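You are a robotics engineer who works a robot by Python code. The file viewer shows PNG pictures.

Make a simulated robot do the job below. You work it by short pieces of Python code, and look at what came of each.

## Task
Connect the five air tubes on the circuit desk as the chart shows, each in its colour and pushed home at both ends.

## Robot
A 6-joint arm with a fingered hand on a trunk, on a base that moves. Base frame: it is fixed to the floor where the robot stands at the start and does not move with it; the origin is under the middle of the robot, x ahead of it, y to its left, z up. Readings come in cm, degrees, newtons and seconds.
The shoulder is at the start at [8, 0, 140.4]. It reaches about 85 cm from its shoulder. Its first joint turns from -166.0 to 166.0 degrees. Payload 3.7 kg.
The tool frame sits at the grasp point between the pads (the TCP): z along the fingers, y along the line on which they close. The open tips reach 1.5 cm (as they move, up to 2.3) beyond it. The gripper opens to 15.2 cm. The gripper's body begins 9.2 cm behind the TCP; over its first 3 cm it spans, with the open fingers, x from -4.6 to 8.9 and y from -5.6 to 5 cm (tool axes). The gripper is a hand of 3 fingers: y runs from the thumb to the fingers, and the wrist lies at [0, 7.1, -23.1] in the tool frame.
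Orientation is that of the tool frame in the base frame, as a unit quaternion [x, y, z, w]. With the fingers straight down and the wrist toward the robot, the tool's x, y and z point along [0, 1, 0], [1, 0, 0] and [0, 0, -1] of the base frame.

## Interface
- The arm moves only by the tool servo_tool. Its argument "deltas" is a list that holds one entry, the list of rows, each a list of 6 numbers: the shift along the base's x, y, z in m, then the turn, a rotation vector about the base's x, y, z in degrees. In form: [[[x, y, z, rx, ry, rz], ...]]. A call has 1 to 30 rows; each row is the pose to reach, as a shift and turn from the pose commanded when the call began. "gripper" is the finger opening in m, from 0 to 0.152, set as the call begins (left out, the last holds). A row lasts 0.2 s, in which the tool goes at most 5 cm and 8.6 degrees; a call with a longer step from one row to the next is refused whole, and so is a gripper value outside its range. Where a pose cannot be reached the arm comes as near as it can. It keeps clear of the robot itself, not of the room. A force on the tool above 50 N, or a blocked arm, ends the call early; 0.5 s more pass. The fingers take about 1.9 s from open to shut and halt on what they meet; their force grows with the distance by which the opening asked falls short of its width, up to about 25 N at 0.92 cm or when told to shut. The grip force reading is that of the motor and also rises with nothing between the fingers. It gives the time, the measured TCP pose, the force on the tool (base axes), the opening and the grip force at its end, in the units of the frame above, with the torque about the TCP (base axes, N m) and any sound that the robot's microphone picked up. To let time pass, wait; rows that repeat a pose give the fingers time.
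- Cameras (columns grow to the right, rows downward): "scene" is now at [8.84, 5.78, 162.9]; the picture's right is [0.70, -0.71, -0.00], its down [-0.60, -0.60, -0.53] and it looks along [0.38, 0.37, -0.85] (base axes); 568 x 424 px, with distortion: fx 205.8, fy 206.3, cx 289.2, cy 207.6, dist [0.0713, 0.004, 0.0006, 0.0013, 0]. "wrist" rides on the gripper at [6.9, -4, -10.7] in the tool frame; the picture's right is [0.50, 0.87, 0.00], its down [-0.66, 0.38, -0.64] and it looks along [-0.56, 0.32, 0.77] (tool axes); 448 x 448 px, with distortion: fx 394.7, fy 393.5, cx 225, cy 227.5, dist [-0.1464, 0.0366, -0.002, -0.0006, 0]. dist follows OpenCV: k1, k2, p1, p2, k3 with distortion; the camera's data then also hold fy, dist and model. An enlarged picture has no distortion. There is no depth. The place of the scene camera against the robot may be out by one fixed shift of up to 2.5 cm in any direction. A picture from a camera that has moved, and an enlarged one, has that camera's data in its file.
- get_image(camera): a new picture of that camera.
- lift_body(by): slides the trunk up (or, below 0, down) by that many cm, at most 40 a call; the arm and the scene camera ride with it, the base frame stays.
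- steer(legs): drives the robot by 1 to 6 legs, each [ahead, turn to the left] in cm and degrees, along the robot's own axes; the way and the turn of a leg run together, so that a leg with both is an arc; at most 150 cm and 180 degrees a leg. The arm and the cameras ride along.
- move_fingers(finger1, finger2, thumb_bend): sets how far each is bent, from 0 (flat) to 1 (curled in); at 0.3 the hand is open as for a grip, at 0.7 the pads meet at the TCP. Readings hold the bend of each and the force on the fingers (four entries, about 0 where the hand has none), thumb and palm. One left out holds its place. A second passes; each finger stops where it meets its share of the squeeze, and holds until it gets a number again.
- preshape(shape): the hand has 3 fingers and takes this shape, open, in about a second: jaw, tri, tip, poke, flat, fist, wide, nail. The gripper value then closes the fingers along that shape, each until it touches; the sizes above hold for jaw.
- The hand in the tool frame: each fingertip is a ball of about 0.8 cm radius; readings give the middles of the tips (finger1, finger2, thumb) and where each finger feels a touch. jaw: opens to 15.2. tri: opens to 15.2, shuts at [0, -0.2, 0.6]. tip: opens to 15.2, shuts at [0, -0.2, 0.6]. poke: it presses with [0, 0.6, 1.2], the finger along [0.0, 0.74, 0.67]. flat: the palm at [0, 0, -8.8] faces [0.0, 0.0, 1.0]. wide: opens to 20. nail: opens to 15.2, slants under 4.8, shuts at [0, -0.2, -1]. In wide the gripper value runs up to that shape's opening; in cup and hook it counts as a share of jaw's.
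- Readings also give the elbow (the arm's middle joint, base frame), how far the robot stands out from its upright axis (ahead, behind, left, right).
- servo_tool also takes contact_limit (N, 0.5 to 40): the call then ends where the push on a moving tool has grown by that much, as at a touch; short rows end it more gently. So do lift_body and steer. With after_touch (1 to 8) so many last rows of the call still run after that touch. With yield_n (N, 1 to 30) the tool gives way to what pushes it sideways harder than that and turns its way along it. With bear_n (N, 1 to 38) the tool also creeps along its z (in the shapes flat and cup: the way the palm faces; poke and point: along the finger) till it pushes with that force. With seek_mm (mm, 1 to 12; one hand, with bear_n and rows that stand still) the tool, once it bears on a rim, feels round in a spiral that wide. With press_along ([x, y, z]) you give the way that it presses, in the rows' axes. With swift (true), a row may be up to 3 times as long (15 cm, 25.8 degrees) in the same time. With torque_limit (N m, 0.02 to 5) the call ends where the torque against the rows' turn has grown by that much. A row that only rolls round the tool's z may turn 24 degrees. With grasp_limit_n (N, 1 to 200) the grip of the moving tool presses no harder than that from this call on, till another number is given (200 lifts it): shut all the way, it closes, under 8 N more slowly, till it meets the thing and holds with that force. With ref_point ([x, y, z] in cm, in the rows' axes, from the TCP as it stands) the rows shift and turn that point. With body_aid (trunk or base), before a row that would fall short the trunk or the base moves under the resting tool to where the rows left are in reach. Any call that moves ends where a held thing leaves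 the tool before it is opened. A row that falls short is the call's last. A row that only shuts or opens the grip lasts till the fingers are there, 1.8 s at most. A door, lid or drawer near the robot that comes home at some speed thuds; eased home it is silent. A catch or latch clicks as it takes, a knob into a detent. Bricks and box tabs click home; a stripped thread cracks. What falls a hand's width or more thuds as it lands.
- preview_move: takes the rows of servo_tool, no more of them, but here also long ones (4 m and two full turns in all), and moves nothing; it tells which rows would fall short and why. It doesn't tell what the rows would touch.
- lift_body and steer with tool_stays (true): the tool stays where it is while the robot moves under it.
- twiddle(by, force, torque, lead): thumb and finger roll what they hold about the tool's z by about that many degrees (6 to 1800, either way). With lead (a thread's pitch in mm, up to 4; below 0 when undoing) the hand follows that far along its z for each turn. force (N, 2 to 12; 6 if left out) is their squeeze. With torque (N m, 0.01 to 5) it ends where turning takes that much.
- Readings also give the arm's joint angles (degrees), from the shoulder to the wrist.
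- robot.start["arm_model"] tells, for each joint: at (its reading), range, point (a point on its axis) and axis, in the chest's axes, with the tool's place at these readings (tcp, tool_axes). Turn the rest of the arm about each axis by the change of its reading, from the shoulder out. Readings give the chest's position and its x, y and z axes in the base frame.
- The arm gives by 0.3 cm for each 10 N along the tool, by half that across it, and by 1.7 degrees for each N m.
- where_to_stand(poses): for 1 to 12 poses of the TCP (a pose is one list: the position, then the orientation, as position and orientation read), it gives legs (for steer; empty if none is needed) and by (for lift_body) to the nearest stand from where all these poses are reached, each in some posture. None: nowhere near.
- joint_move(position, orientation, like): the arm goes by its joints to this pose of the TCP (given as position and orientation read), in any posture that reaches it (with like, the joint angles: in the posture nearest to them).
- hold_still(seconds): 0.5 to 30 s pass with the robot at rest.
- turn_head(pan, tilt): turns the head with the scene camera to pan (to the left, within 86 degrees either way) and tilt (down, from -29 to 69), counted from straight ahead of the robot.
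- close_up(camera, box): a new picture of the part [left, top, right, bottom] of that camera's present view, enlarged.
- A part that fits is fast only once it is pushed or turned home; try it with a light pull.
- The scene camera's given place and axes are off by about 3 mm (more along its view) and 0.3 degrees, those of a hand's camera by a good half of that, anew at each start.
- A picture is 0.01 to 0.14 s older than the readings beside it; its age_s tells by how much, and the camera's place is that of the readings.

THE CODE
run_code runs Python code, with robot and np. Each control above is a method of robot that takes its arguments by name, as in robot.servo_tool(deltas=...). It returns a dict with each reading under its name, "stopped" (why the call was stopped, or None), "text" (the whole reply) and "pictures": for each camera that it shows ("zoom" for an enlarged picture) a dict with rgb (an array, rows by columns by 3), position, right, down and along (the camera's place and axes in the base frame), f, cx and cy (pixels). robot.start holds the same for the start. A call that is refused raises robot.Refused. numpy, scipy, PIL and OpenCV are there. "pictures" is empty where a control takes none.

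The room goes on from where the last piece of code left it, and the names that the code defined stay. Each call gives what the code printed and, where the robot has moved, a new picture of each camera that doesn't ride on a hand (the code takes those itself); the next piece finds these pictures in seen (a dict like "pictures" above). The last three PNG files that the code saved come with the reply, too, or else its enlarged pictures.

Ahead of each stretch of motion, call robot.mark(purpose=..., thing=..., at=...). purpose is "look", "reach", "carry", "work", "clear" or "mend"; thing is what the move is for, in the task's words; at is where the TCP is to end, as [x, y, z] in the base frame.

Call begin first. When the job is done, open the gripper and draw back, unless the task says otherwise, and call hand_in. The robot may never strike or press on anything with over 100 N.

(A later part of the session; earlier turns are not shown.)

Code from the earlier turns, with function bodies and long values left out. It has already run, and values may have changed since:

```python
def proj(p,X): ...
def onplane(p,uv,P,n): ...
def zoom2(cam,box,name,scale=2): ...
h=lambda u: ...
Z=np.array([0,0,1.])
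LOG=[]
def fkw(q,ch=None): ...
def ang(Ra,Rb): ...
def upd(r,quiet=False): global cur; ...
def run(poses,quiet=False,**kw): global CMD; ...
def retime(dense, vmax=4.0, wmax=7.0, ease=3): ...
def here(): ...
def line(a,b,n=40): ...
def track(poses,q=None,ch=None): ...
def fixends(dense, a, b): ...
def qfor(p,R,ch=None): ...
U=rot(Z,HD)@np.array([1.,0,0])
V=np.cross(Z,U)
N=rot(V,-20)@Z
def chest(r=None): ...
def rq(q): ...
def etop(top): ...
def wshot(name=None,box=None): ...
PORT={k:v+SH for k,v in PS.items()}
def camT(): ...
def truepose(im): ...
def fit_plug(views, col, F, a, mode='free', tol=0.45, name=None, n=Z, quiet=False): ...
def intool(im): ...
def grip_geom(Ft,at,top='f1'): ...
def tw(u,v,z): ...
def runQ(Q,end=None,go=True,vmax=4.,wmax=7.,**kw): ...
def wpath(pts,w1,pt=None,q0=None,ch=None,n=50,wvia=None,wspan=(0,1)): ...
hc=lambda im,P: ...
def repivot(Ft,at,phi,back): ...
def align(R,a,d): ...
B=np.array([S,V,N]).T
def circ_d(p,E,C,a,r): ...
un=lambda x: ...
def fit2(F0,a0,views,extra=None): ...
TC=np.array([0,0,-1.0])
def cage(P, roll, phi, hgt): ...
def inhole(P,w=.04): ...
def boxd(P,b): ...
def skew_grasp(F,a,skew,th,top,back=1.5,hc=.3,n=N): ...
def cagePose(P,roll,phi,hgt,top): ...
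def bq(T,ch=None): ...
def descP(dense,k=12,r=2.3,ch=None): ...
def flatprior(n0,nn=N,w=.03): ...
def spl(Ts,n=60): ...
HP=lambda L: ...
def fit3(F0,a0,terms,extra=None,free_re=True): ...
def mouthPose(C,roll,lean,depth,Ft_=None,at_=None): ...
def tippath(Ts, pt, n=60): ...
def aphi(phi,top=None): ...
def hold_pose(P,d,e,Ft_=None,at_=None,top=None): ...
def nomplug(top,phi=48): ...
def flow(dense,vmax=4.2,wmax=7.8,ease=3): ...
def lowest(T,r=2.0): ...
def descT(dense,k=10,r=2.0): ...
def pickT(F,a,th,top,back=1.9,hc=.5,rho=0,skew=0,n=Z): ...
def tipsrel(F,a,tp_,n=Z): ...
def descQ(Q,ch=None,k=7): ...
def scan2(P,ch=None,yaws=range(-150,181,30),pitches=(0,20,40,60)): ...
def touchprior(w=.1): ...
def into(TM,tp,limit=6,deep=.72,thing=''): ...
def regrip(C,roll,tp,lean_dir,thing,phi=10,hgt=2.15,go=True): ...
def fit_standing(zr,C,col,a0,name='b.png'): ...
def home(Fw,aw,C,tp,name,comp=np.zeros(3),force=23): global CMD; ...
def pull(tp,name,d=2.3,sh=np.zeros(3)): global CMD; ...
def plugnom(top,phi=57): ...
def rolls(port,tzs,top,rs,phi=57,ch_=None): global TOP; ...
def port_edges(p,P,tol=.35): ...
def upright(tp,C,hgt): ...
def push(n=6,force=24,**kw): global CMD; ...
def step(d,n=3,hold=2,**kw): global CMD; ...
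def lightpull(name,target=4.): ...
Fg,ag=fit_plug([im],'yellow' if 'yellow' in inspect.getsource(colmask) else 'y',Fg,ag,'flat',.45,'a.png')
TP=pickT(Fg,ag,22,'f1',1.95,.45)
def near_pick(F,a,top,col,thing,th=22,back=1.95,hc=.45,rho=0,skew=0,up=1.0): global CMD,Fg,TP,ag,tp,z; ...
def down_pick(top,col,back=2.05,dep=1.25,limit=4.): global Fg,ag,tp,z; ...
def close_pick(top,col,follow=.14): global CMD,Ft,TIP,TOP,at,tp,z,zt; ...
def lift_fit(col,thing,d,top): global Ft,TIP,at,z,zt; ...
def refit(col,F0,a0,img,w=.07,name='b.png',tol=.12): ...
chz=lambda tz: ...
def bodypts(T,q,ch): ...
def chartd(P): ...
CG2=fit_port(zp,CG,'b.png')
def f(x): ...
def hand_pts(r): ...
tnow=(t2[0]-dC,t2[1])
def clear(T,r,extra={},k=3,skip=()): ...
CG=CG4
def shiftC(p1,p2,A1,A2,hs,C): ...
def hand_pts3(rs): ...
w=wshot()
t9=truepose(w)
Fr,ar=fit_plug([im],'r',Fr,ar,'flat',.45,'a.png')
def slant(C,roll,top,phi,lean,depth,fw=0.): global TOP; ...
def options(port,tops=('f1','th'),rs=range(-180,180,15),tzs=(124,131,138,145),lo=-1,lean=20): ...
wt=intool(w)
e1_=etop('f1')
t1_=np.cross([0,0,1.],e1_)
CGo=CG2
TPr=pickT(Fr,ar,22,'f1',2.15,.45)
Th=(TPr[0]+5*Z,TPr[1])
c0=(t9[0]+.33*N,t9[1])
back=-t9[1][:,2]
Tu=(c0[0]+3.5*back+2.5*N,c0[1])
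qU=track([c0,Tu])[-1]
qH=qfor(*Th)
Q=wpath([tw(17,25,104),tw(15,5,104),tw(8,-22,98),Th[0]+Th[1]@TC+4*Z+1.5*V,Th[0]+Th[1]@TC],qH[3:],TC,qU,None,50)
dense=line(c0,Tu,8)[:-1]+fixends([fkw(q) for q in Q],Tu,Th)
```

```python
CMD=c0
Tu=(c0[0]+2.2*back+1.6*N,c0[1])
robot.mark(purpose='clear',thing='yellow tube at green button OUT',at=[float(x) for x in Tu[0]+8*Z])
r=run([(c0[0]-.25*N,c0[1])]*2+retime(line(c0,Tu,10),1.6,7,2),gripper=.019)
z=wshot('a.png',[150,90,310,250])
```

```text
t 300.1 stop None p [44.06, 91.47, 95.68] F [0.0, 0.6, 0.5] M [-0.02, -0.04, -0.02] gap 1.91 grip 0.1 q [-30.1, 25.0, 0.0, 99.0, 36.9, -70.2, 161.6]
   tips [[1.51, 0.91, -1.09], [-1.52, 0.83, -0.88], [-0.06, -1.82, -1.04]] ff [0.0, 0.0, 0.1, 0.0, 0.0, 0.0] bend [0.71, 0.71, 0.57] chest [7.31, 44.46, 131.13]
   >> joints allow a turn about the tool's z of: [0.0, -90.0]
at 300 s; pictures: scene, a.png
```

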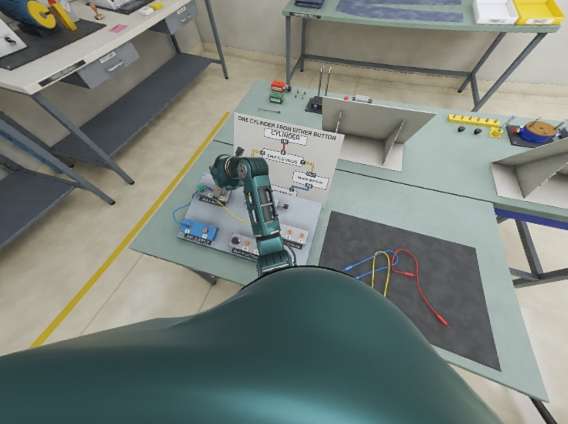

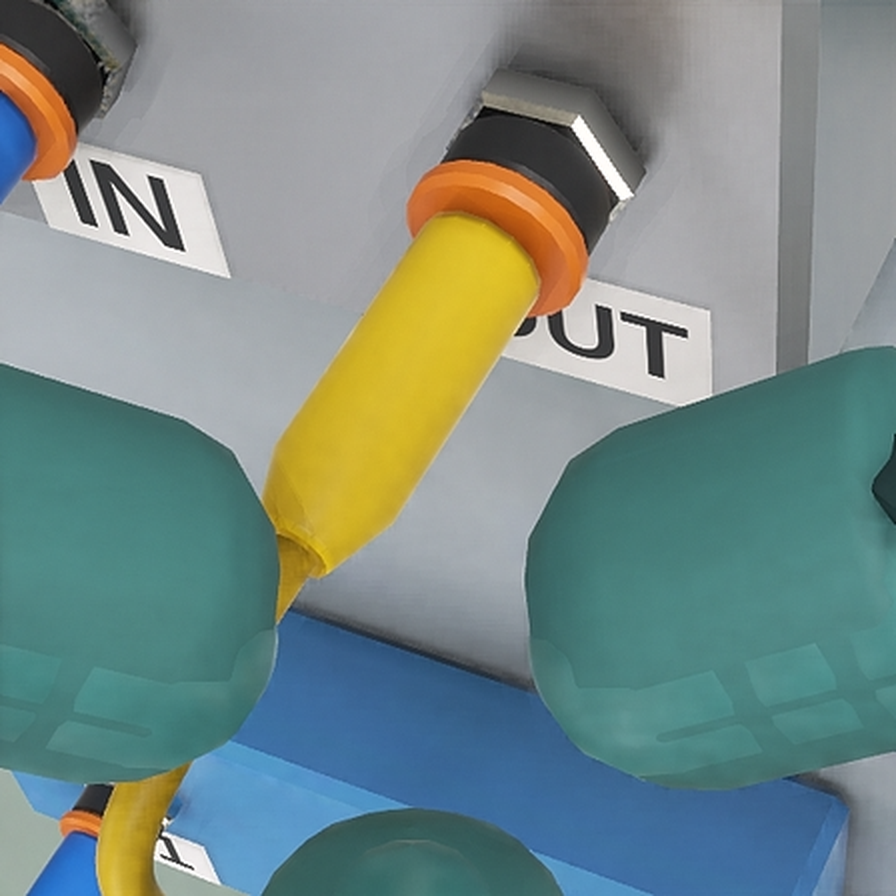

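```python
r=upd(robot.lift_body(by=8.5));CMD=None
qH=qfor(*Th)
Q=wpath([tw(18,22,105),tw(16.5,4,103),tw(9,-22,97),Th[0]+Th[1]@TC+4*Z+1.5*V,Th[0]+Th[1]@TC],qH[3:],TC,None,None,50)
print(Q.max(0),Q.min(0));print([bodypts(fkw(q_),q_,chest())['j3'] for q_ in Q[::6]]);print(min(lowest(fkw(q_),1.8) for q_ in Q[:25]))
assert Q[:,2].max()<146
robot.mark(purpose='reach',thing='plug of the red tube',at=[float(x) for x in Th[0]])
r=runQ(Q,Th,vmax=4.3,wmax=7)
w=wshot('a.png');tp=truepose(w);print((tp[0]-Th[0]),ang(tp[1],Th[1]))
uv=proj(w,[Fr-1.4*ar])[0];z=wshot(None,[int(uv[0]-60),int(uv[1]-60),int(uv[0]+60),int(uv[1]+60)]);F2,a2=fit_plug([z],'r',Fr,ar,'flat',.6,'b.png');print(F2-Fr,np.degrees(np.arctan2(a2@V,a2@U)))
zs=zoom2('scene',[175,175,335,285],'c.png')
```

```text
t 301.7 stop None p [43.95, 91.53, 104.18] F [-0.2, 0.1, 0.4] M [0.01, -0.01, 0.02] gap 1.91 grip 0.0 q [-30.1, 25.0, 0.0, 98.9, 36.9, -70.1, 161.6]
   tips [[1.51, 0.91, -1.09], [-1.52, 0.83, -0.88], [-0.06, -1.82, -1.04]] ff [0.0, 0.0, 0.0, 0.0, 0.1, 0.0] bend [0.71, 0.71, 0.57] chest [7.26, 44.57, 139.68]
[ 59.993  25.    137.832  36.9   -66.84  161.6  ] [-30.1   -11.86   84.254  11.064 -70.1   124.466]
[[1.5, 12.2, 112.0], [-2.3, 6.0, 109.9], [-7.0, 1.3, 108.8], [-11.3, -1.7, 108.2], [-14.9, -3.3, 107.8], [-15.9, -4.6, 107.2], [-14.6, -7.5, 106.3], [-12.7, -13.2, 105.7], [-10.3, -18.7, 105.4]]
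99.58212315091684
24 rows; qmin [-29. -12.  84.  11. -70. 124.] qmax [ 60.  24. 138.  37. -67. 162.] end [ 60.  15.  84.  11. -67. 124.] maxstep 9.4
t 306.9 stop None p [44.7, 11.43, 85.48] F [0.3, 0.0, 0.2] M [-0.03, 0.0, 0.03] gap 1.91 grip 0.0 q [59.7, 14.6, 0.0, 84.2, 10.8, -66.5, 124.9]
   tips [[1.51, 0.91, -1.09], [-1.52, 0.83, -0.88], [-0.06, -1.82, -1.04]] ff [0.0, 0.1, 0.0, 0.0, 0.0, 0.1] bend [0.71, 0.71, 0.57] chest [7.26, 44.54, 139.68]
   >> joints allow a turn about the tool's z of: [30.0, -310.0]
[ 0.143  0.031 -0.132] 0.1352381296138317
fit flat [44.067 10.32  80.67 ] [-0.457 -0.89   0.   ] n 404 med 1.07
[-0.018 -0.032  0.   ] -128.7825105635305
at 307 s; pictures: scene, a.png, b.png, c.png
```

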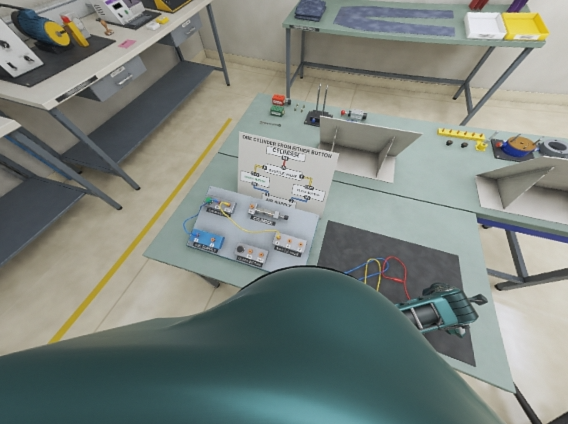

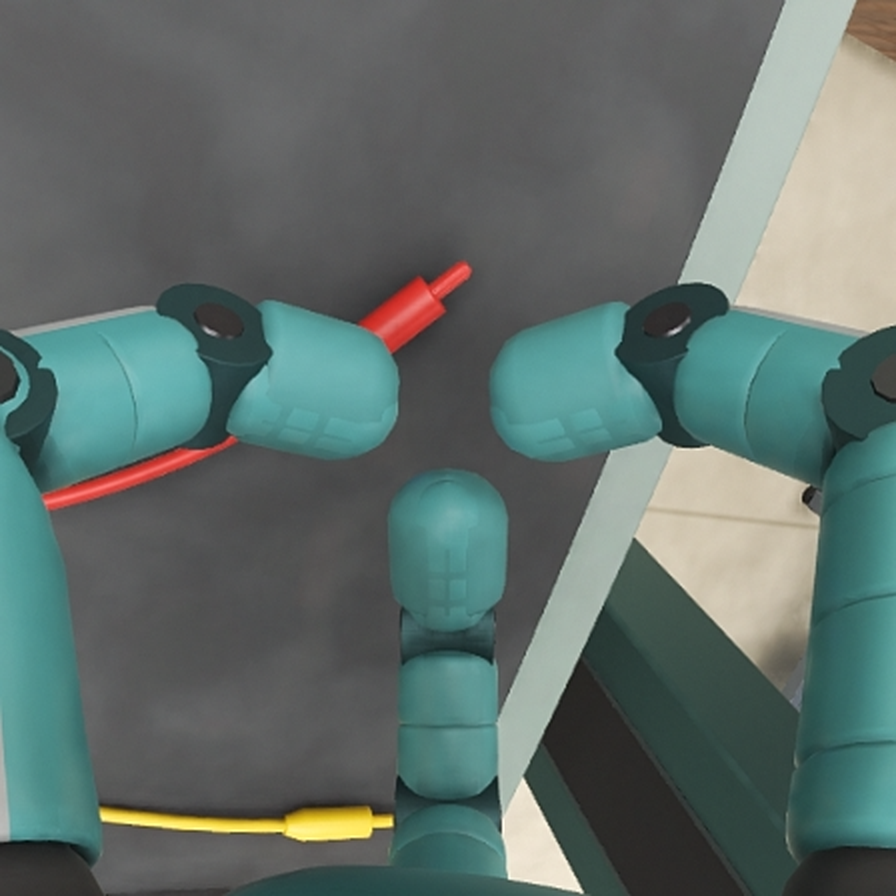

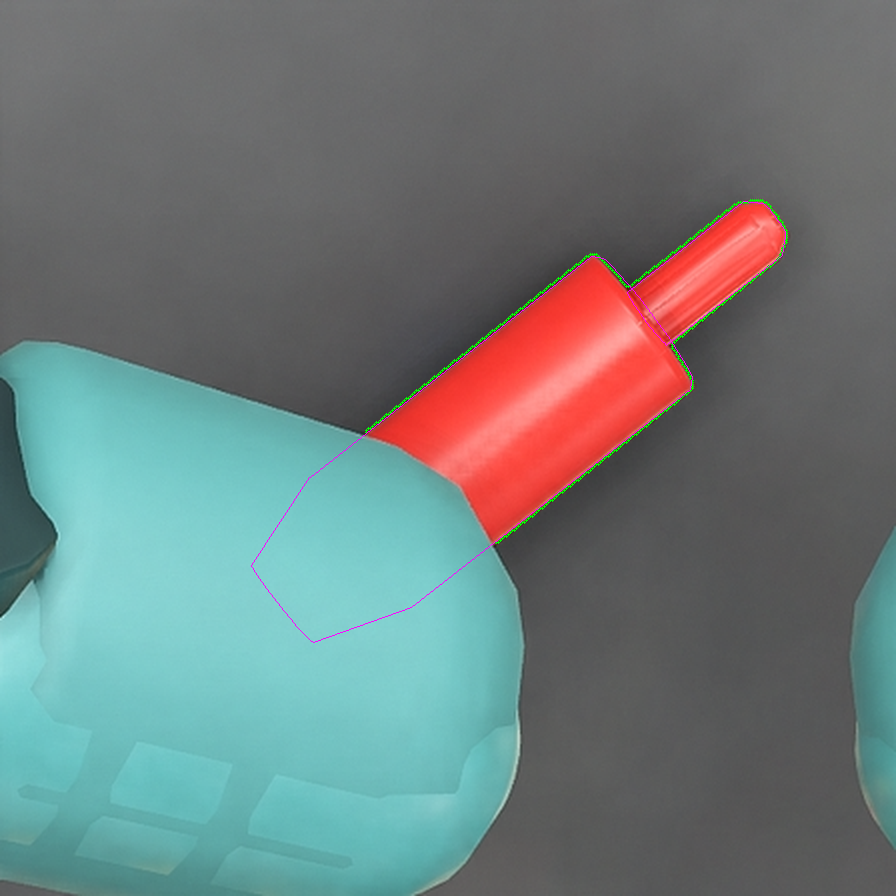

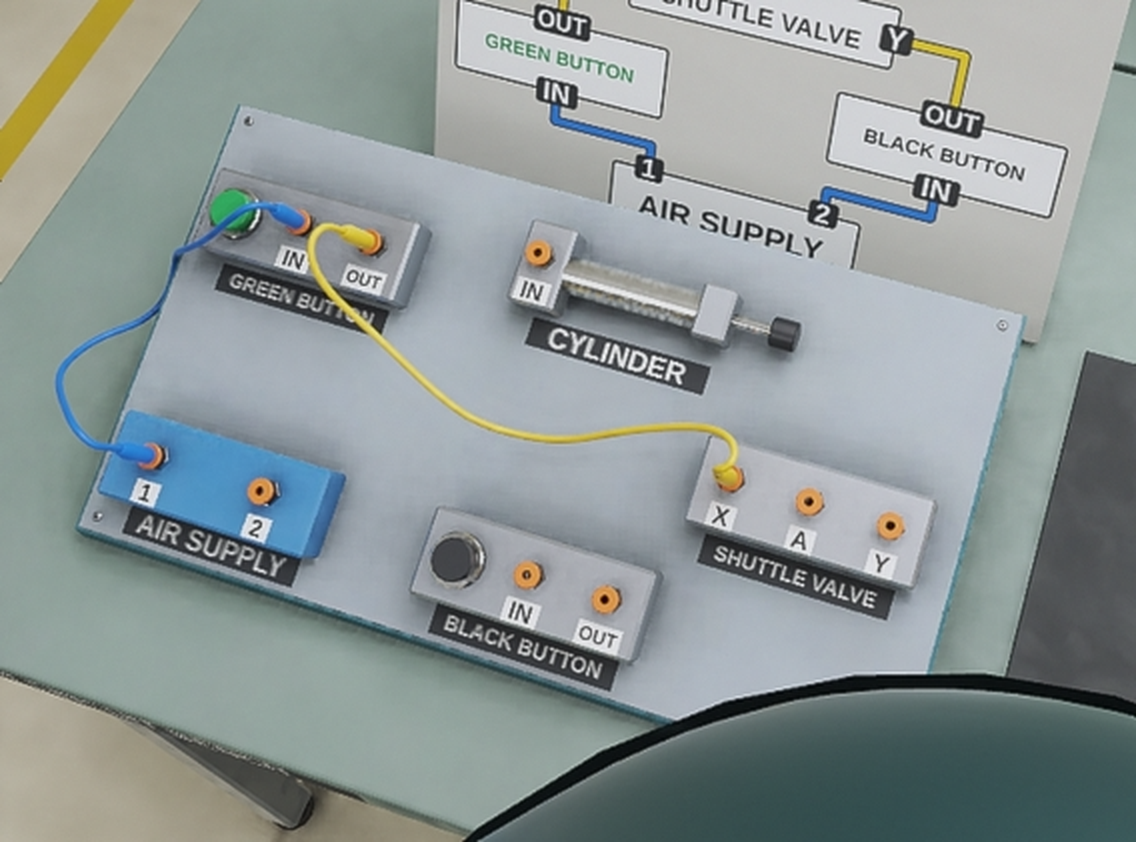

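```python
def near_pick(F,a,top,col,thing,th=22,back=2.15,hc=.45,rho=0,skew=0,up=1.0,g=None):
    global TP,CMD,Fg,ag,tp,z
    TP=pickT(F,a,th,top,back,hc,rho,skew);T1=(TP[0]+up*Z,TP[1])
    robot.mark(purpose='reach',thing=thing,at=[float(x) for x in TP[0]])
    c0=here();r=run(retime(spl([c0,(T1[0]+1.3*Z,T1[1]),T1],20),1.6,6,2),**({'gripper':g} if g else {}))
    w=wshot('a.png');tp=truepose(w);uv=proj(w,[F-.9*a])[0];z=wshot(None,[int(uv[0]-65),int(uv[1]-65),int(uv[0]+65),int(uv[1]+65)])
    Fg,ag=fit_plug([z],col,F,a,'flat',.45,'b.png');print('shift',Fg-F,'yaw',np.degrees(np.arctan2(ag@V,ag@U)),'pose err',tp[0]-T1[0])
    print('tips',tipsrel(Fg,ag,tp))
near_pick(F2,a2,'f1','r','plug of the red tube')
```

```text
t 308.2 stop None p [44.68, 11.34, 81.43] F [0.2, -0.4, 0.2] M [0.06, 0.0, -0.03] gap 1.91 grip 0.0 q [60.0, 15.0, 0.0, 75.0, 12.8, -58.4, 121.0]
   tips [[1.51, 0.91, -1.09], [-1.52, 0.83, -0.88], [-0.06, -1.82, -1.04]] ff [0.1, 0.0, 0.0, 0.0, 0.0, 0.0] bend [0.71, 0.71, 0.57] chest [7.26, 44.55, 139.68]
   >> joints allow a turn about the tool's z of: [30.0, -100.0]
fit flat [43.98  10.423 80.67 ] [-0.438 -0.899  0.   ] n 451 med 1.11
shift [-0.087  0.103  0.   ] yaw -127.59854912038452 pose err [0.124 0.086 0.072]
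tips [[-0.02, 0.17, 2.51], [-2.44, -1.23, 1.32], [-2.5, 1.79, 1.44]]
at 308 s; pictures: scene, a.png, b.png
```

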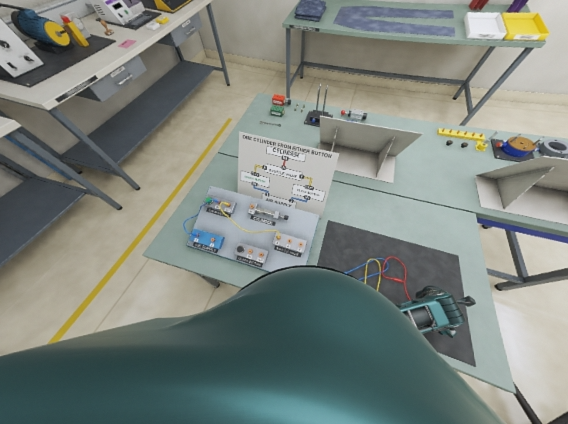

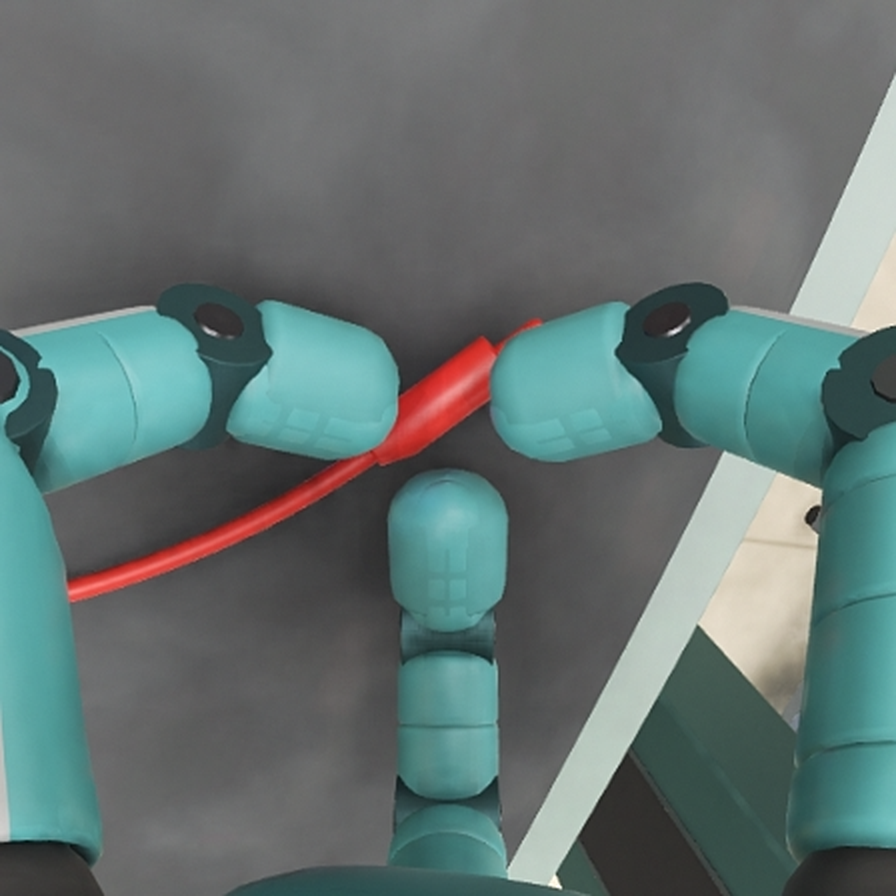

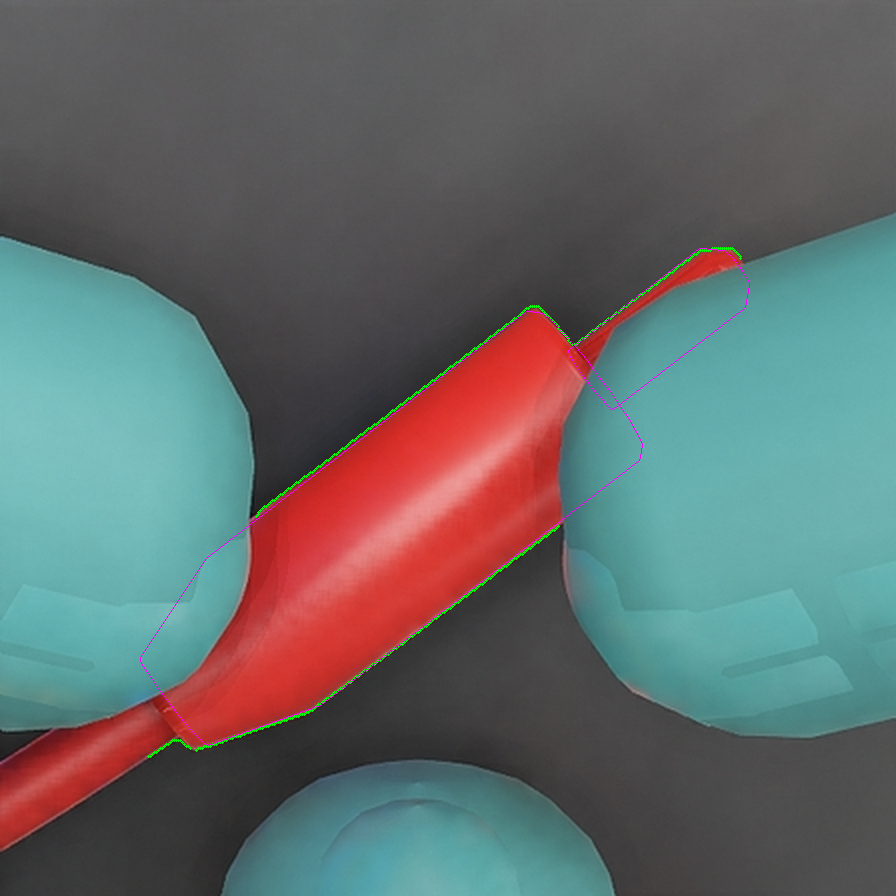

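```python
down_pick('f1','r',back=2.33)
```

```text
correct [-0.31 -0.    0.  ]
t 310.2 stop stopped in row 7: the force on the tool changed by as much as was asked; the commanded pose now lies on the row's line, as far along as the tool got p [44.55, 11.45, 80.55] F [0.4, 0.6, 1.5] M [0.0, 0.01, 0.01] gap 1.9 grip 0.0 q [60.3, 14.7, 0.0, 73.7, 13.3, -56.9, 120.2]
   tips [[1.51, 0.91, -1.09], [-1.48, 0.87, -1.02], [-0.06, -1.82, -1.04]] ff [0.9, 0.1, 0.0, 0.0, 0.1, 0.1] bend [0.71, 0.71, 0.57] chest [7.25, 44.57, 139.67]
   >> touch: [[1.02, 0.48, -0.19], -, -]
   >> joints allow a turn about the tool's z of: [30.0, -100.0]
   >> stopped in row 7: the force on the tool changed by as much as was asked; the commanded pose now lies on the row's line, as far along as the tool got
fit flat [44.139 10.388 80.67 ] [-0.447 -0.895  0.   ] n 435 med 0.81
shift [ 0.159 -0.035  0.   ]
tips [[0.09, -0.19, 1.62], [-2.32, -1.62, 0.58], [-2.41, 1.42, 0.56]]
at 310 s; pictures: scene, a.png, b.png
```

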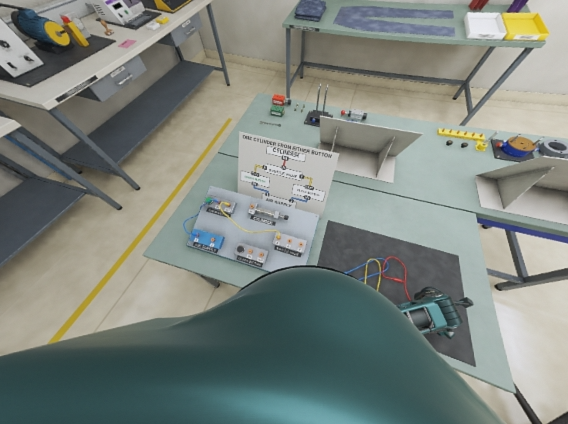

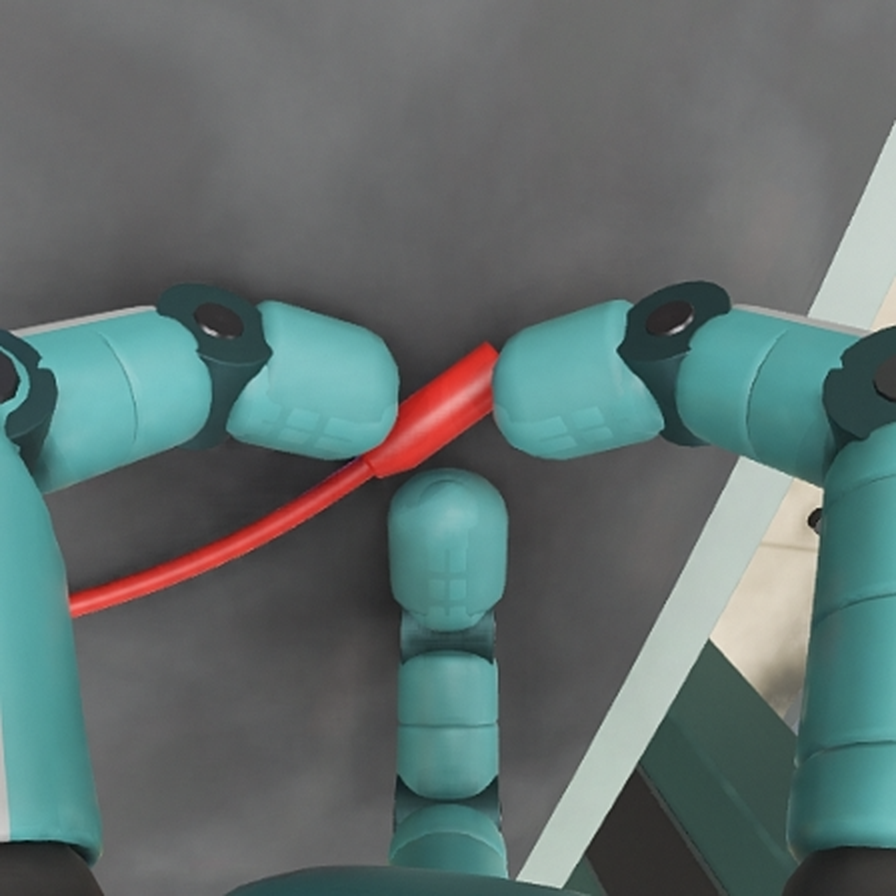

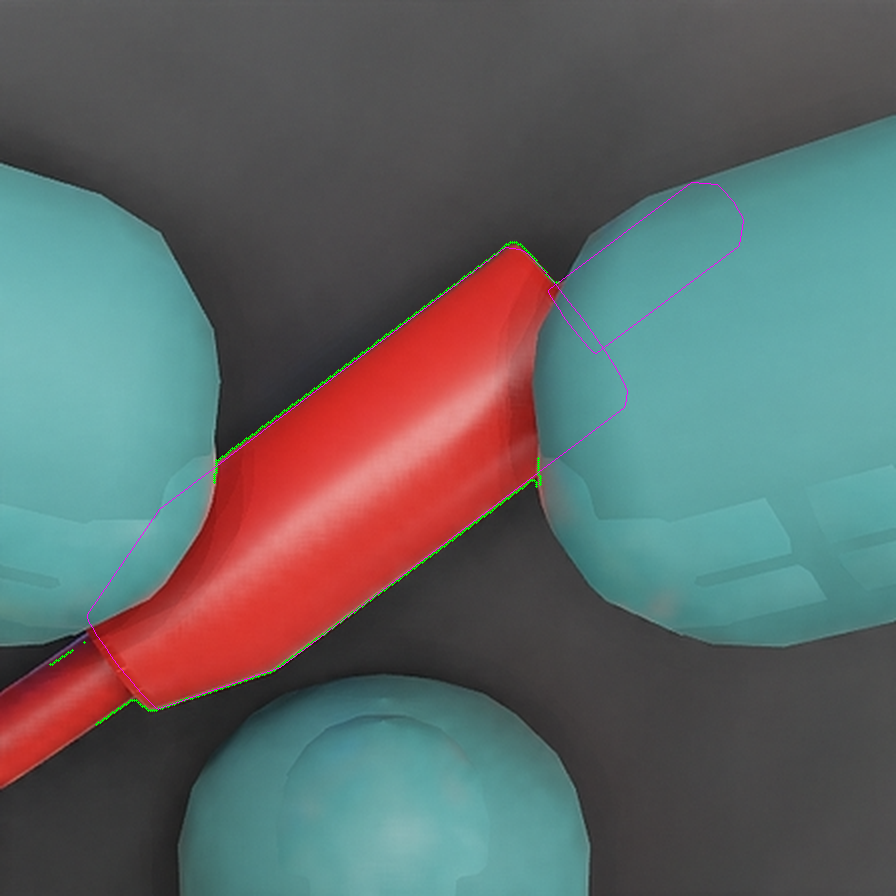

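```python
r=close_pick('f1','r',follow=.12)
```

```text
t 312.2 stop None p [44.3, 11.16, 80.74] F [-2.3, -2.6, 5.5] M [0.01, 0.01, -0.02] gap 0.87 grip 5.2 q [60.5, 14.8, 0.0, 73.7, 13.3, -56.8, 120.0]
   tips [[0.47, 0.25, -1.28], [-1.05, 0.58, -1.01], [0.0, -1.42, -1.0]] ff [3.7, 6.4, 0.0, 0.0, 5.0, 0.1] bend [0.76, 0.73, 0.59] chest [7.17, 44.5, 139.71]
   >> mean force: [-2.0, -2.92, 8.5]
   >> touch: [[-0.05, -0.23, -0.55], [-0.85, -0.21, -0.34], [-0.6, -1.03, -0.21]]
   >> joints allow a turn about the tool's z of: [30.0, -100.0]
at 312 s; pictures: scene, a.png
```

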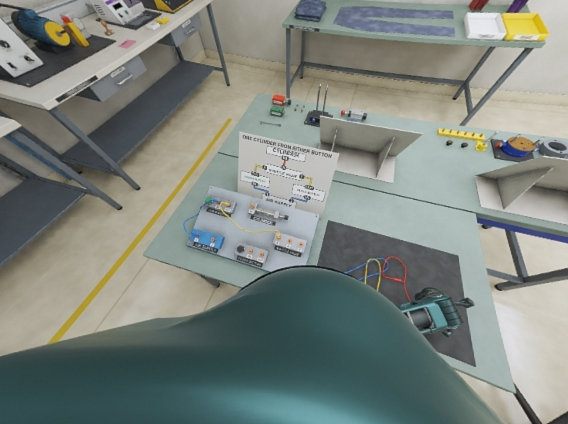

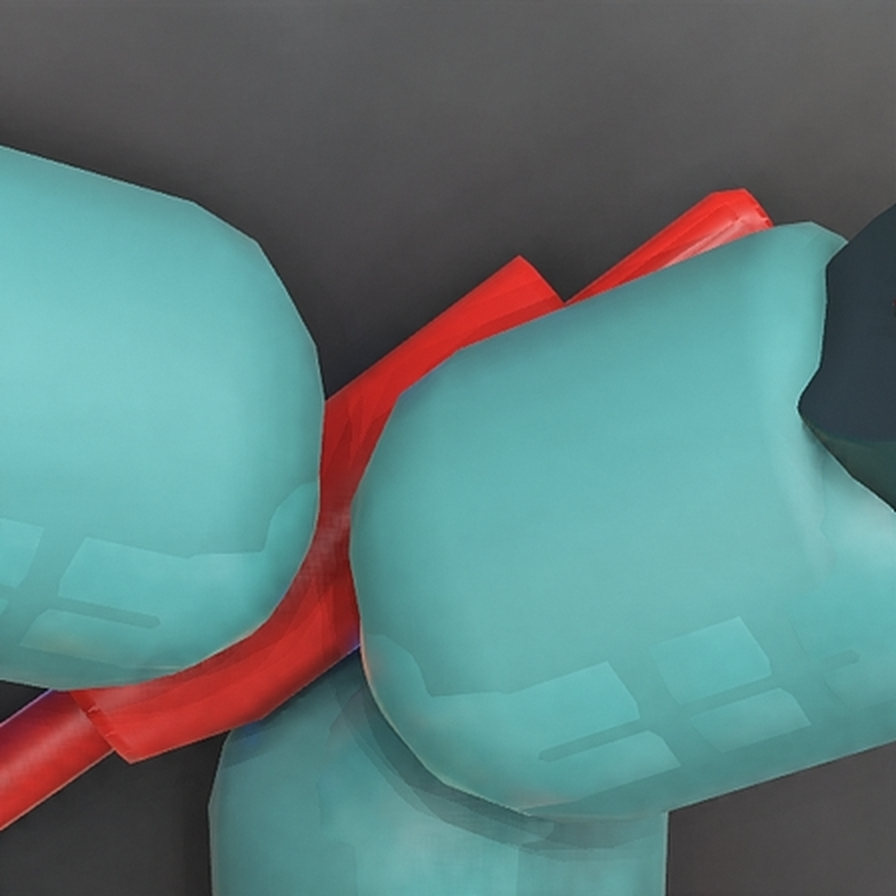

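```python
tp=truepose(z);zt=intool(z)
F_,a_=fit_plug([z],'r',Fg,ag,'flat',.3,'b.png');print(F_-Fg,'tips',tipsrel(F_,a_,tp))
Ft,at=tp[1].T@(F_-tp[0]),tp[1].T@a_;grip_geom(Ft,at,'f1')
for r_ in LOG:
    if 62<r_['time']<135: print(round(r_['time']),np.round(r_['position'],1),r_['finger_gap'],r_['grasp_force'],r_['fingertips'],[t is not None for t in r_.get('touch',[])])
```

```text
fit flat [44.149 10.415 80.67 ] [-0.446 -0.895  0.   ] n 325 med 0.74
[0.01  0.027 0.   ] tips [[-0.87, -0.14, 1.48], [-1.85, -1.17, 0.78], [-1.9, 1.09, 0.76]]
plug in tool [0.758 0.252 0.415] [0.809 0.451 0.376] phi 67.9 lat -0.16 yaw -0.8
   f1 (fwd,lat,up) [-0.872  0.081  1.48 ]
   f2 (fwd,lat,up) [-1.851  1.135  0.831]
   th (fwd,lat,up) [-1.9   -1.12   0.712]
   touch f1 [-1.234 -0.048  0.539]
   touch f2 [-1.794  0.376  0.101]
   touch th [-1.913 -0.454 -0.12 ]
64 [64.   7.7 81.2] 1.75 0.1 [[1.48, 0.83, -0.99], [-1.39, 0.77, -1.01], [-0.02, -1.71, -1.0]] [False, True, False]
65 [64.   7.8 80.9] 1.75 0.0 [[1.48, 0.83, -0.99], [-1.39, 0.77, -1.01], [-0.02, -1.71, -1.0]] [False, True, False]
67 [63.9  7.6 81. ] 0.64 5.2 [[0.57, 0.29, -1.26], [-1.29, 0.69, -0.93], [0.05, -1.19, -0.84]] [True, True, True]
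68 [63.9  7.6 81.1] 0.5 13.5 [[0.43, 0.26, -1.31], [-1.29, 0.69, -0.93], [0.05, -1.19, -0.84]] [True, True, True]
70 [64.   7.8 82.2] 0.58 10.1 [[0.59, 0.3, -1.13], [-1.07, 0.59, -1.08], [-0.03, -1.08, -1.12]] [True, True, True]
72 [64.   7.8 98.2] 0.57 9.7 [[0.54, 0.34, -1.06], [-1.07, 0.59, -1.08], [-0.03, -1.08, -1.12]] [True, True, True]
74 [ 64.2   7.8 108.8] 0.58 9.7 [[0.54, 0.34, -1.06], [-1.07, 0.59, -1.08], [-0.03, -1.08, -1.12]] [True, True, True]
78 [ 56.4  17.1 120.3] 0.6 9.9 [[0.55, 0.28, -1.3], [-1.07, 0.59, -1.08], [-0.03, -1.08, -1.12]] [False, True, True]
85 [ 59.4  40.9 122.4] 0.59 9.9 [[0.55, 0.28, -1.3], [-1.07, 0.59, -1.08], [-0.03, -1.08, -1.12]] [False, True, True]
87 [ 59.4  40.9 122.4] 0.59 9.2 [[0.55, 0.28, -1.3], [-1.07, 0.59, -1.08], [-0.03, -1.08, -1.12]] [False, True, True]
89 [ 59.7  49.  122.4] 0.51 9.6 [[0.48, 0.26, -1.14], [-1.11, 0.64, -0.93], [-0.01, -0.99, -1.13]] [False, True, True]
95 [ 58.3  51.6 124.8] 0.52 9.7 [[0.48, 0.26, -1.14], [-1.09, 0.59, -1.07], [-0.01, -0.99, -1.13]] [False, True, True]
103 [ 58.3  51.6 124.7] 0.51 10.3 [[0.48, 0.26, -1.14], [-1.12, 0.64, -1.0], [-0.01, -0.99, -1.13]] [False, True, True]
105 [ 58.3  51.6 124.7] 0.51 10.1 [[0.48, 0.26, -1.14], [-1.12, 0.64, -1.0], [-0.07, -1.08, -1.06]] [False, True, True]
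108 [ 48.3  68.4 122.4] 0.51 9.5 [[0.48, 0.26, -1.14], [-1.12, 0.64, -1.0], [-0.07, -1.08, -1.06]] [False, True, True]
111 [ 43.8  81.1 120.4] 0.53 9.8 [[0.48, 0.26, -1.14], [-1.12, 0.64, -1.0], [-0.01, -1.04, -1.06]] [False, True, True]
115 [ 50.4  72.2 121. ] 0.53 10.3 [[0.48, 0.26, -1.14], [-1.12, 0.64, -1.0], [-0.01, -1.04, -1.06]] [False, True, True]
120 [ 42.1  97.  104.9] 0.53 9.8 [[0.48, 0.26, -1.14], [-1.12, 0.64, -1.0], [-0.01, -1.04, -1.06]] [False, True, True]
123 [ 45.2  99.9 108.5] 0.53 10.0 [[0.48, 0.26, -1.14], [-1.12, 0.64, -1.0], [-0.01, -1.04, -1.06]] [False, True, True]
125 [ 45.2  99.8 108.5] 0.54 10.1 [[0.42, 0.3, -1.21], [-1.12, 0.64, -1.0], [-0.01, -1.04, -1.06]] [False, True, True]
128 [ 47.7 104.4 109.9] 0.54 9.7 [[0.42, 0.3, -1.21], [-1.08, 0.61, -1.08], [-0.01, -1.04, -1.06]] [False, True, True]
131 [42.3 97.1 96.2] 0.54 9.9 [[0.42, 0.3, -1.21], [-1.08, 0.61, -1.08], [-0.01, -1.04, -1.06]] [False, True, True]
133 [42.6 97.3 94.1] 0.55 9.6 [[0.42, 0.3, -1.21], [-1.08, 0.61, -1.08], [-0.01, -1.04, -1.06]] [False, True, True]
at 312 s; pictures: b.png
```

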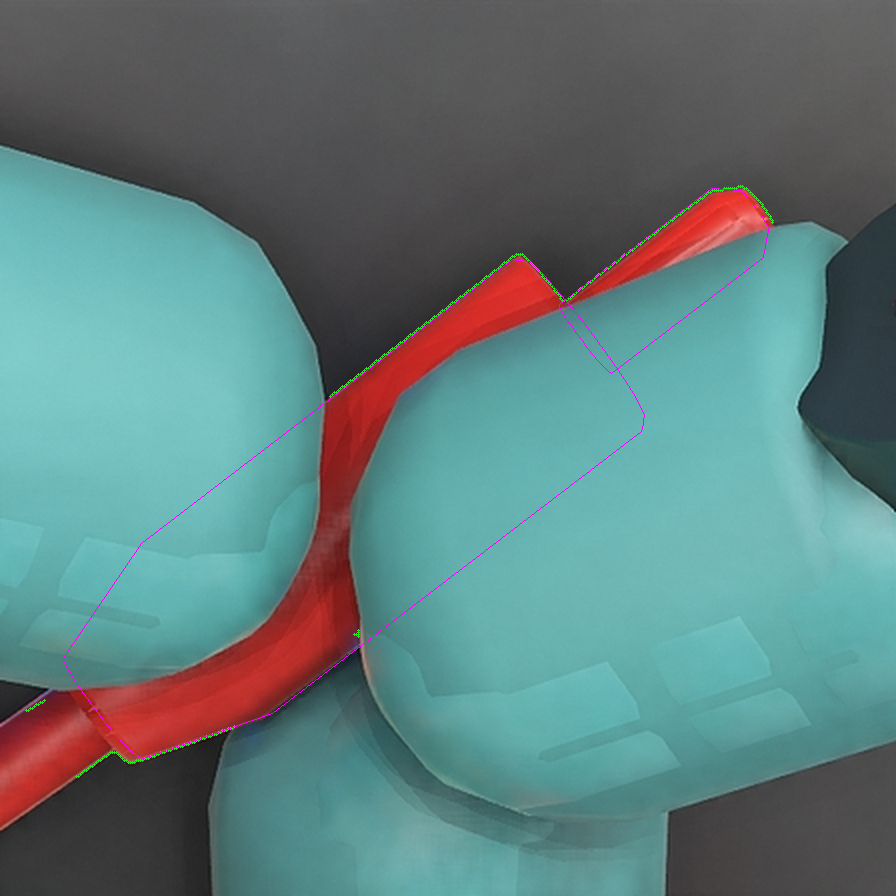

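```python
for r_ in LOG:
    if 133<r_['time']<143 or 156<r_['time']<177 or 220<r_['time']<229: print(round(r_['time'],1),np.round(r_['position'],1),r_['finger_gap'],r_['grasp_force'],r_['fingertips'],r_.get('touch'),r_['wrist_force'],(r_['stopped'] or '')[:50],r_.get('heard'))
```

```text
135.5 [42.8 97.4 93.5] 0.54 13.4 [[0.44, 0.3, -1.3], [-1.07, 0.54, -1.02], [-0.01, -1.04, -1.06]] [None, [-0.87, 0.11, -0.41], [-0.25, -0.66, -0.51]] [-0.1, -0.2, 0.4] stopped in row 11: the force on the tool changed b None
137.4 [43.2 97.4 93.7] 0.43 14.0 [[0.31, 0.2, -1.18], [-1.07, 0.54, -1.02], [-0.01, -1.04, -1.06]] [None, [-0.96, 0.05, -0.53], [-0.19, -0.62, -0.47]] [-2.4, 0.1, 3.2]  None
140.1 [43.6 97.4 92.9] 0.02 2.6 [[0.56, 0.25, -1.05], [-0.75, 0.45, -0.88], [0.02, -0.87, -0.88]] None [1.2, -2.7, 2.4]  None
160.3 [ 34.9  88.1 100.9] 2.81 0.1 [[1.9, 1.18, -0.96], [-2.01, 1.21, -1.03], [-0.02, -2.34, -1.06]] None [-0.1, 0.4, -0.1]  None
165.5 [34.  82.8 89.6] 1.78 0.0 [[1.51, 0.75, -0.97], [-1.47, 0.88, -1.05], [-0.06, -1.75, -1.08]] None [0.6, 0.3, 0.1]  None
167.2 [35.9 83.1 85.2] 2.08 0.1 [[1.68, 1.02, -1.01], [-1.65, 0.82, -0.97], [0.0, -1.94, -0.99]] None [-0.2, -0.5, -0.9]  None
168.8 [36.1 83.2 84.5] 2.06 0.0 [[1.68, 1.02, -1.01], [-1.65, 0.82, -0.97], [0.0, -1.94, -0.99]] [None, [-2.13, 0.69, -0.2], [-0.54, -2.23, -0.25]] [0.2, 0.3, 1.0] stopped in row 6: the force on the tool changed by None
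170.7 [36.  83.1 84.4] 0.87 5.1 [[0.89, 0.56, -1.04], [-1.24, 0.7, -0.98], [0.06, -1.19, -0.98]] [[0.36, 0.66, -0.25], [-0.9, 0.23, -0.45], [-0.45, -0.69, -0.5]] [-1.1, -1.6, 2.9]  None
171.5 [36.1 83.1 84.4] 0.9 4.9 [[0.89, 0.56, -1.04], [-1.24, 0.7, -0.98], [0.06, -1.19, -0.98]] [[0.35, 0.63, -0.27], [-1.08, 0.36, -0.33], [-0.46, -0.85, -0.61]] [-2.5, -3.9, 10.4]  None
172.6 [36.2 83.  84.3] 0.89 12.4 [[0.89, 0.56, -1.04], [-1.24, 0.7, -0.98], [-0.06, -1.29, -1.1]] [[0.35, 0.6, -0.29], [-1.17, 0.34, -0.3], [-0.53, -0.74, -0.56]] [-2.8, -4.0, 9.5]  None
174.9 [35.9 83.2 87.3] 0.74 8.7 [[0.89, 0.56, -1.04], [-1.24, 0.72, -0.86], [-0.04, -1.15, -1.09]] [[0.41, 0.39, -0.27], [-0.85, 0.31, -0.41], [-0.52, -0.61, -0.5]] [0.9, 0.1, -0.3]  None
176.4 [36.5 83.7 87.6] 0.74 11.1 [[0.86, 0.46, -1.02], [-1.24, 0.72, -0.86], [-0.04, -1.15, -1.09]] [[0.39, 0.55, -0.37], [-0.81, 0.31, -0.41], [-0.41, -0.56, -0.53]] [-0.5, 0.5, 0.8]  None
220.7 [61.4 17.2 80.9] 1.67 0.0 [[1.37, 0.8, -1.04], [-1.46, 0.86, -1.1], [0.05, -1.67, -0.97]] [[3.39, 2.26, -0.7], None, None] [0.7, 0.1, 1.9] stopped in row 7: the force on the tool changed by None
221.8 [61.3 17.3 80.6] 1.66 0.2 [[1.37, 0.8, -1.04], [-1.46, 0.86, -1.1], [0.05, -1.67, -0.97]] [[3.41, 2.32, -0.75], None, None] [-0.8, 1.4, 3.8]  None
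223.9 [61.4 17.1 80.7] 0.74 4.9 [[1.22, 0.73, -0.91], [-1.07, 0.59, -0.94], [0.02, -1.16, -1.06]] [[0.52, 0.89, -0.33], [-0.41, 0.84, -0.28], [-0.01, -0.74, -0.23]] [-2.1, -0.2, 4.2]  None
226.6 [61.4 17.3 83.8] 0.59 15.2 [[1.07, 0.64, -0.92], [-0.91, 0.66, -0.93], [0.11, -1.1, -0.94]] [[0.39, 0.85, -0.39], [-0.28, 0.72, -0.4], [0.02, -0.62, -0.35]] [-0.3, -0.4, -0.4]  None
228.2 [61.4 17.1 91.8] 0.59 14.9 [[1.07, 0.64, -0.92], [-0.91, 0.66, -0.93], [0.11, -1.1, -0.94]] [[0.51, 0.82, -0.34], [-0.3, 0.68, -0.33], [0.02, -0.59, -0.26]] [-0.1, -0.4, 1.1]  None
at 312 s; pictures: none, as the robot has not moved
```

```python
robot.mark(purpose='mend',thing='plug of the red tube',at=[float(x) for x in tp[0]+.35*a_])
Fg,ag=F_,a_
c0=here();d=.36*ag+.1*np.cross(Z,ag)
r=run([(c0[0]+.15*Z,c0[1]),(c0[0]+.25*Z+.3*d,c0[1]),(c0[0]+.25*Z+d,c0[1]),(c0[0]+.08*Z+d,c0[1]),(c0[0]+.05*Z+d,c0[1])],gripper=.0175)
w=wshot('a.png');tp=truepose(w);uv=proj(w,[Fg-.9*ag])[0];z=wshot(None,[int(uv[0]-65),int(uv[1]-65),int(uv[0]+65),int(uv[1]+65)])
F_,a_=fit_plug([z],'r',Fg,ag,'flat',.45,'b.png');print('shift',F_-Fg);print('tips',tipsrel(F_,a_,tp))
```

```text
t 313.7 stop None p [44.27, 11.08, 80.6] F [0.1, 0.4, 1.8] M [0.01, 0.0, 0.02] gap 1.65 grip 0.1 q [60.9, 15.2, 0.0, 72.9, 13.7, -56.7, 119.4]
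   tips [[1.16, 0.7, -1.07], [-1.38, 0.78, -0.94], [-0.01, -1.7, -0.95]] ff [0.1, 0.2, 0.0, 0.0, 1.2, 0.0] bend [0.73, 0.72, 0.57] chest [7.2, 44.57, 139.78]
   >> touch: [-, -, [-0.48, -2.08, -0.17]]
   >> joints allow a turn about the tool's z of: [30.0, -100.0]
fit flat [44.181 10.523 80.67 ] [-0.445 -0.896  0.   ] n 355 med 0.74
shift [0.032 0.109 0.   ]
tips [[0.16, -0.12, 1.46], [-1.81, -1.44, 0.54], [-1.82, 1.4, 0.53]]
at 314 s; pictures: scene, a.png, b.png
```

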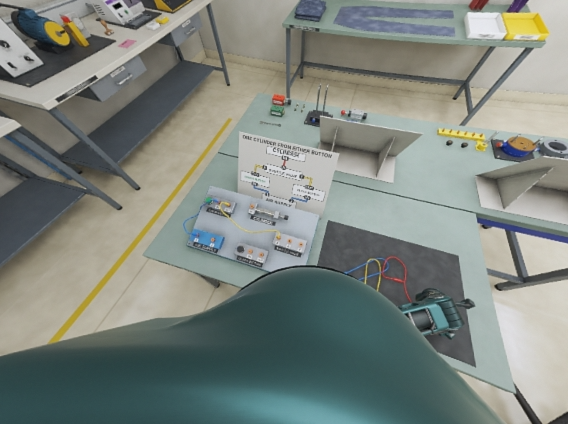

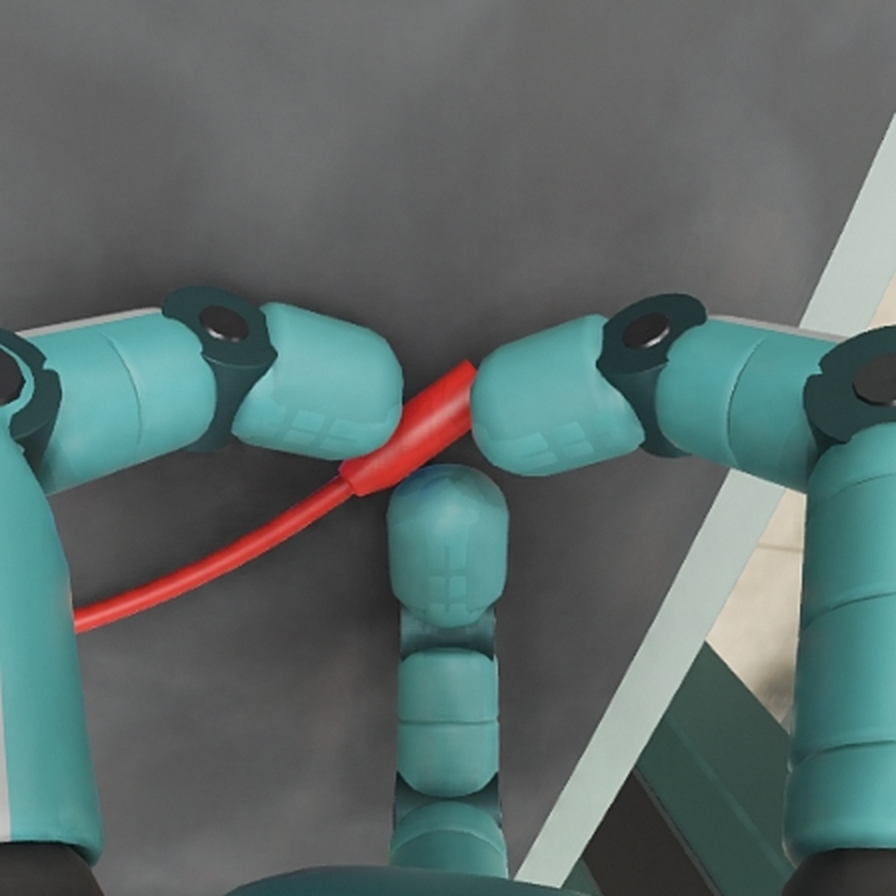

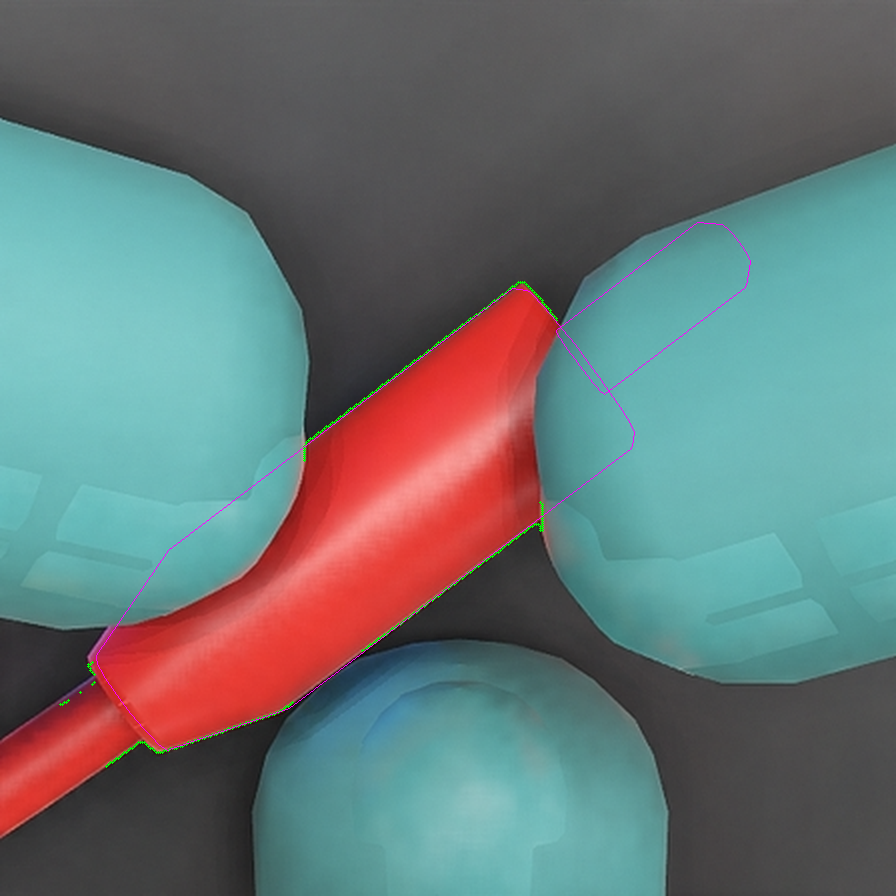

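```python
Fg,ag=F_,a_
c0=here();d=-.1*ag
r=run([(c0[0]+.06*Z+.5*d,c0[1]),(c0[0]+.08*Z+d,c0[1]),(c0[0]+.08*Z+d,c0[1])],gripper=.021)
w=wshot('a.png');tp=truepose(w);uv=proj(w,[Fg-.9*ag])[0];z=wshot(None,[int(uv[0]-65),int(uv[1]-65),int(uv[0]+65),int(uv[1]+65)])
F_,a_=fit_plug([z],'r',Fg,ag,'flat',.45,'b.png');print('shift',F_-Fg);print('tips',tipsrel(F_,a_,tp))
```

```text
t 314.7 stop None p [44.4, 10.96, 80.76] F [0.1, -0.5, 0.8] M [0.01, -0.03, 0.01] gap 2.11 grip 0.0 q [60.7, 15.1, 0.0, 73.2, 13.5, -56.8, 119.7]
   tips [[1.73, 0.83, -0.97], [-1.65, 1.02, -1.06], [-0.01, -1.89, -1.04]] ff [0.0, 0.8, 0.0, 0.0, 0.4, 0.0] bend [0.71, 0.7, 0.56] chest [7.18, 44.52, 139.77]
   >> touch: [-, [-2.19, 0.71, -0.16], [-0.53, -2.29, -0.24]]
   >> joints allow a turn about the tool's z of: [30.0, -100.0]
fit flat [43.988 10.463 80.67 ] [-0.45  -0.893  0.   ] n 495 med 1.42
shift [-0.193 -0.061  0.   ]
tips [[0.66, 0.2, 1.72], [-2.01, -1.63, 0.74], [-2.01, 1.71, 0.71]]
at 315 s; pictures: scene, a.png, b.png
```

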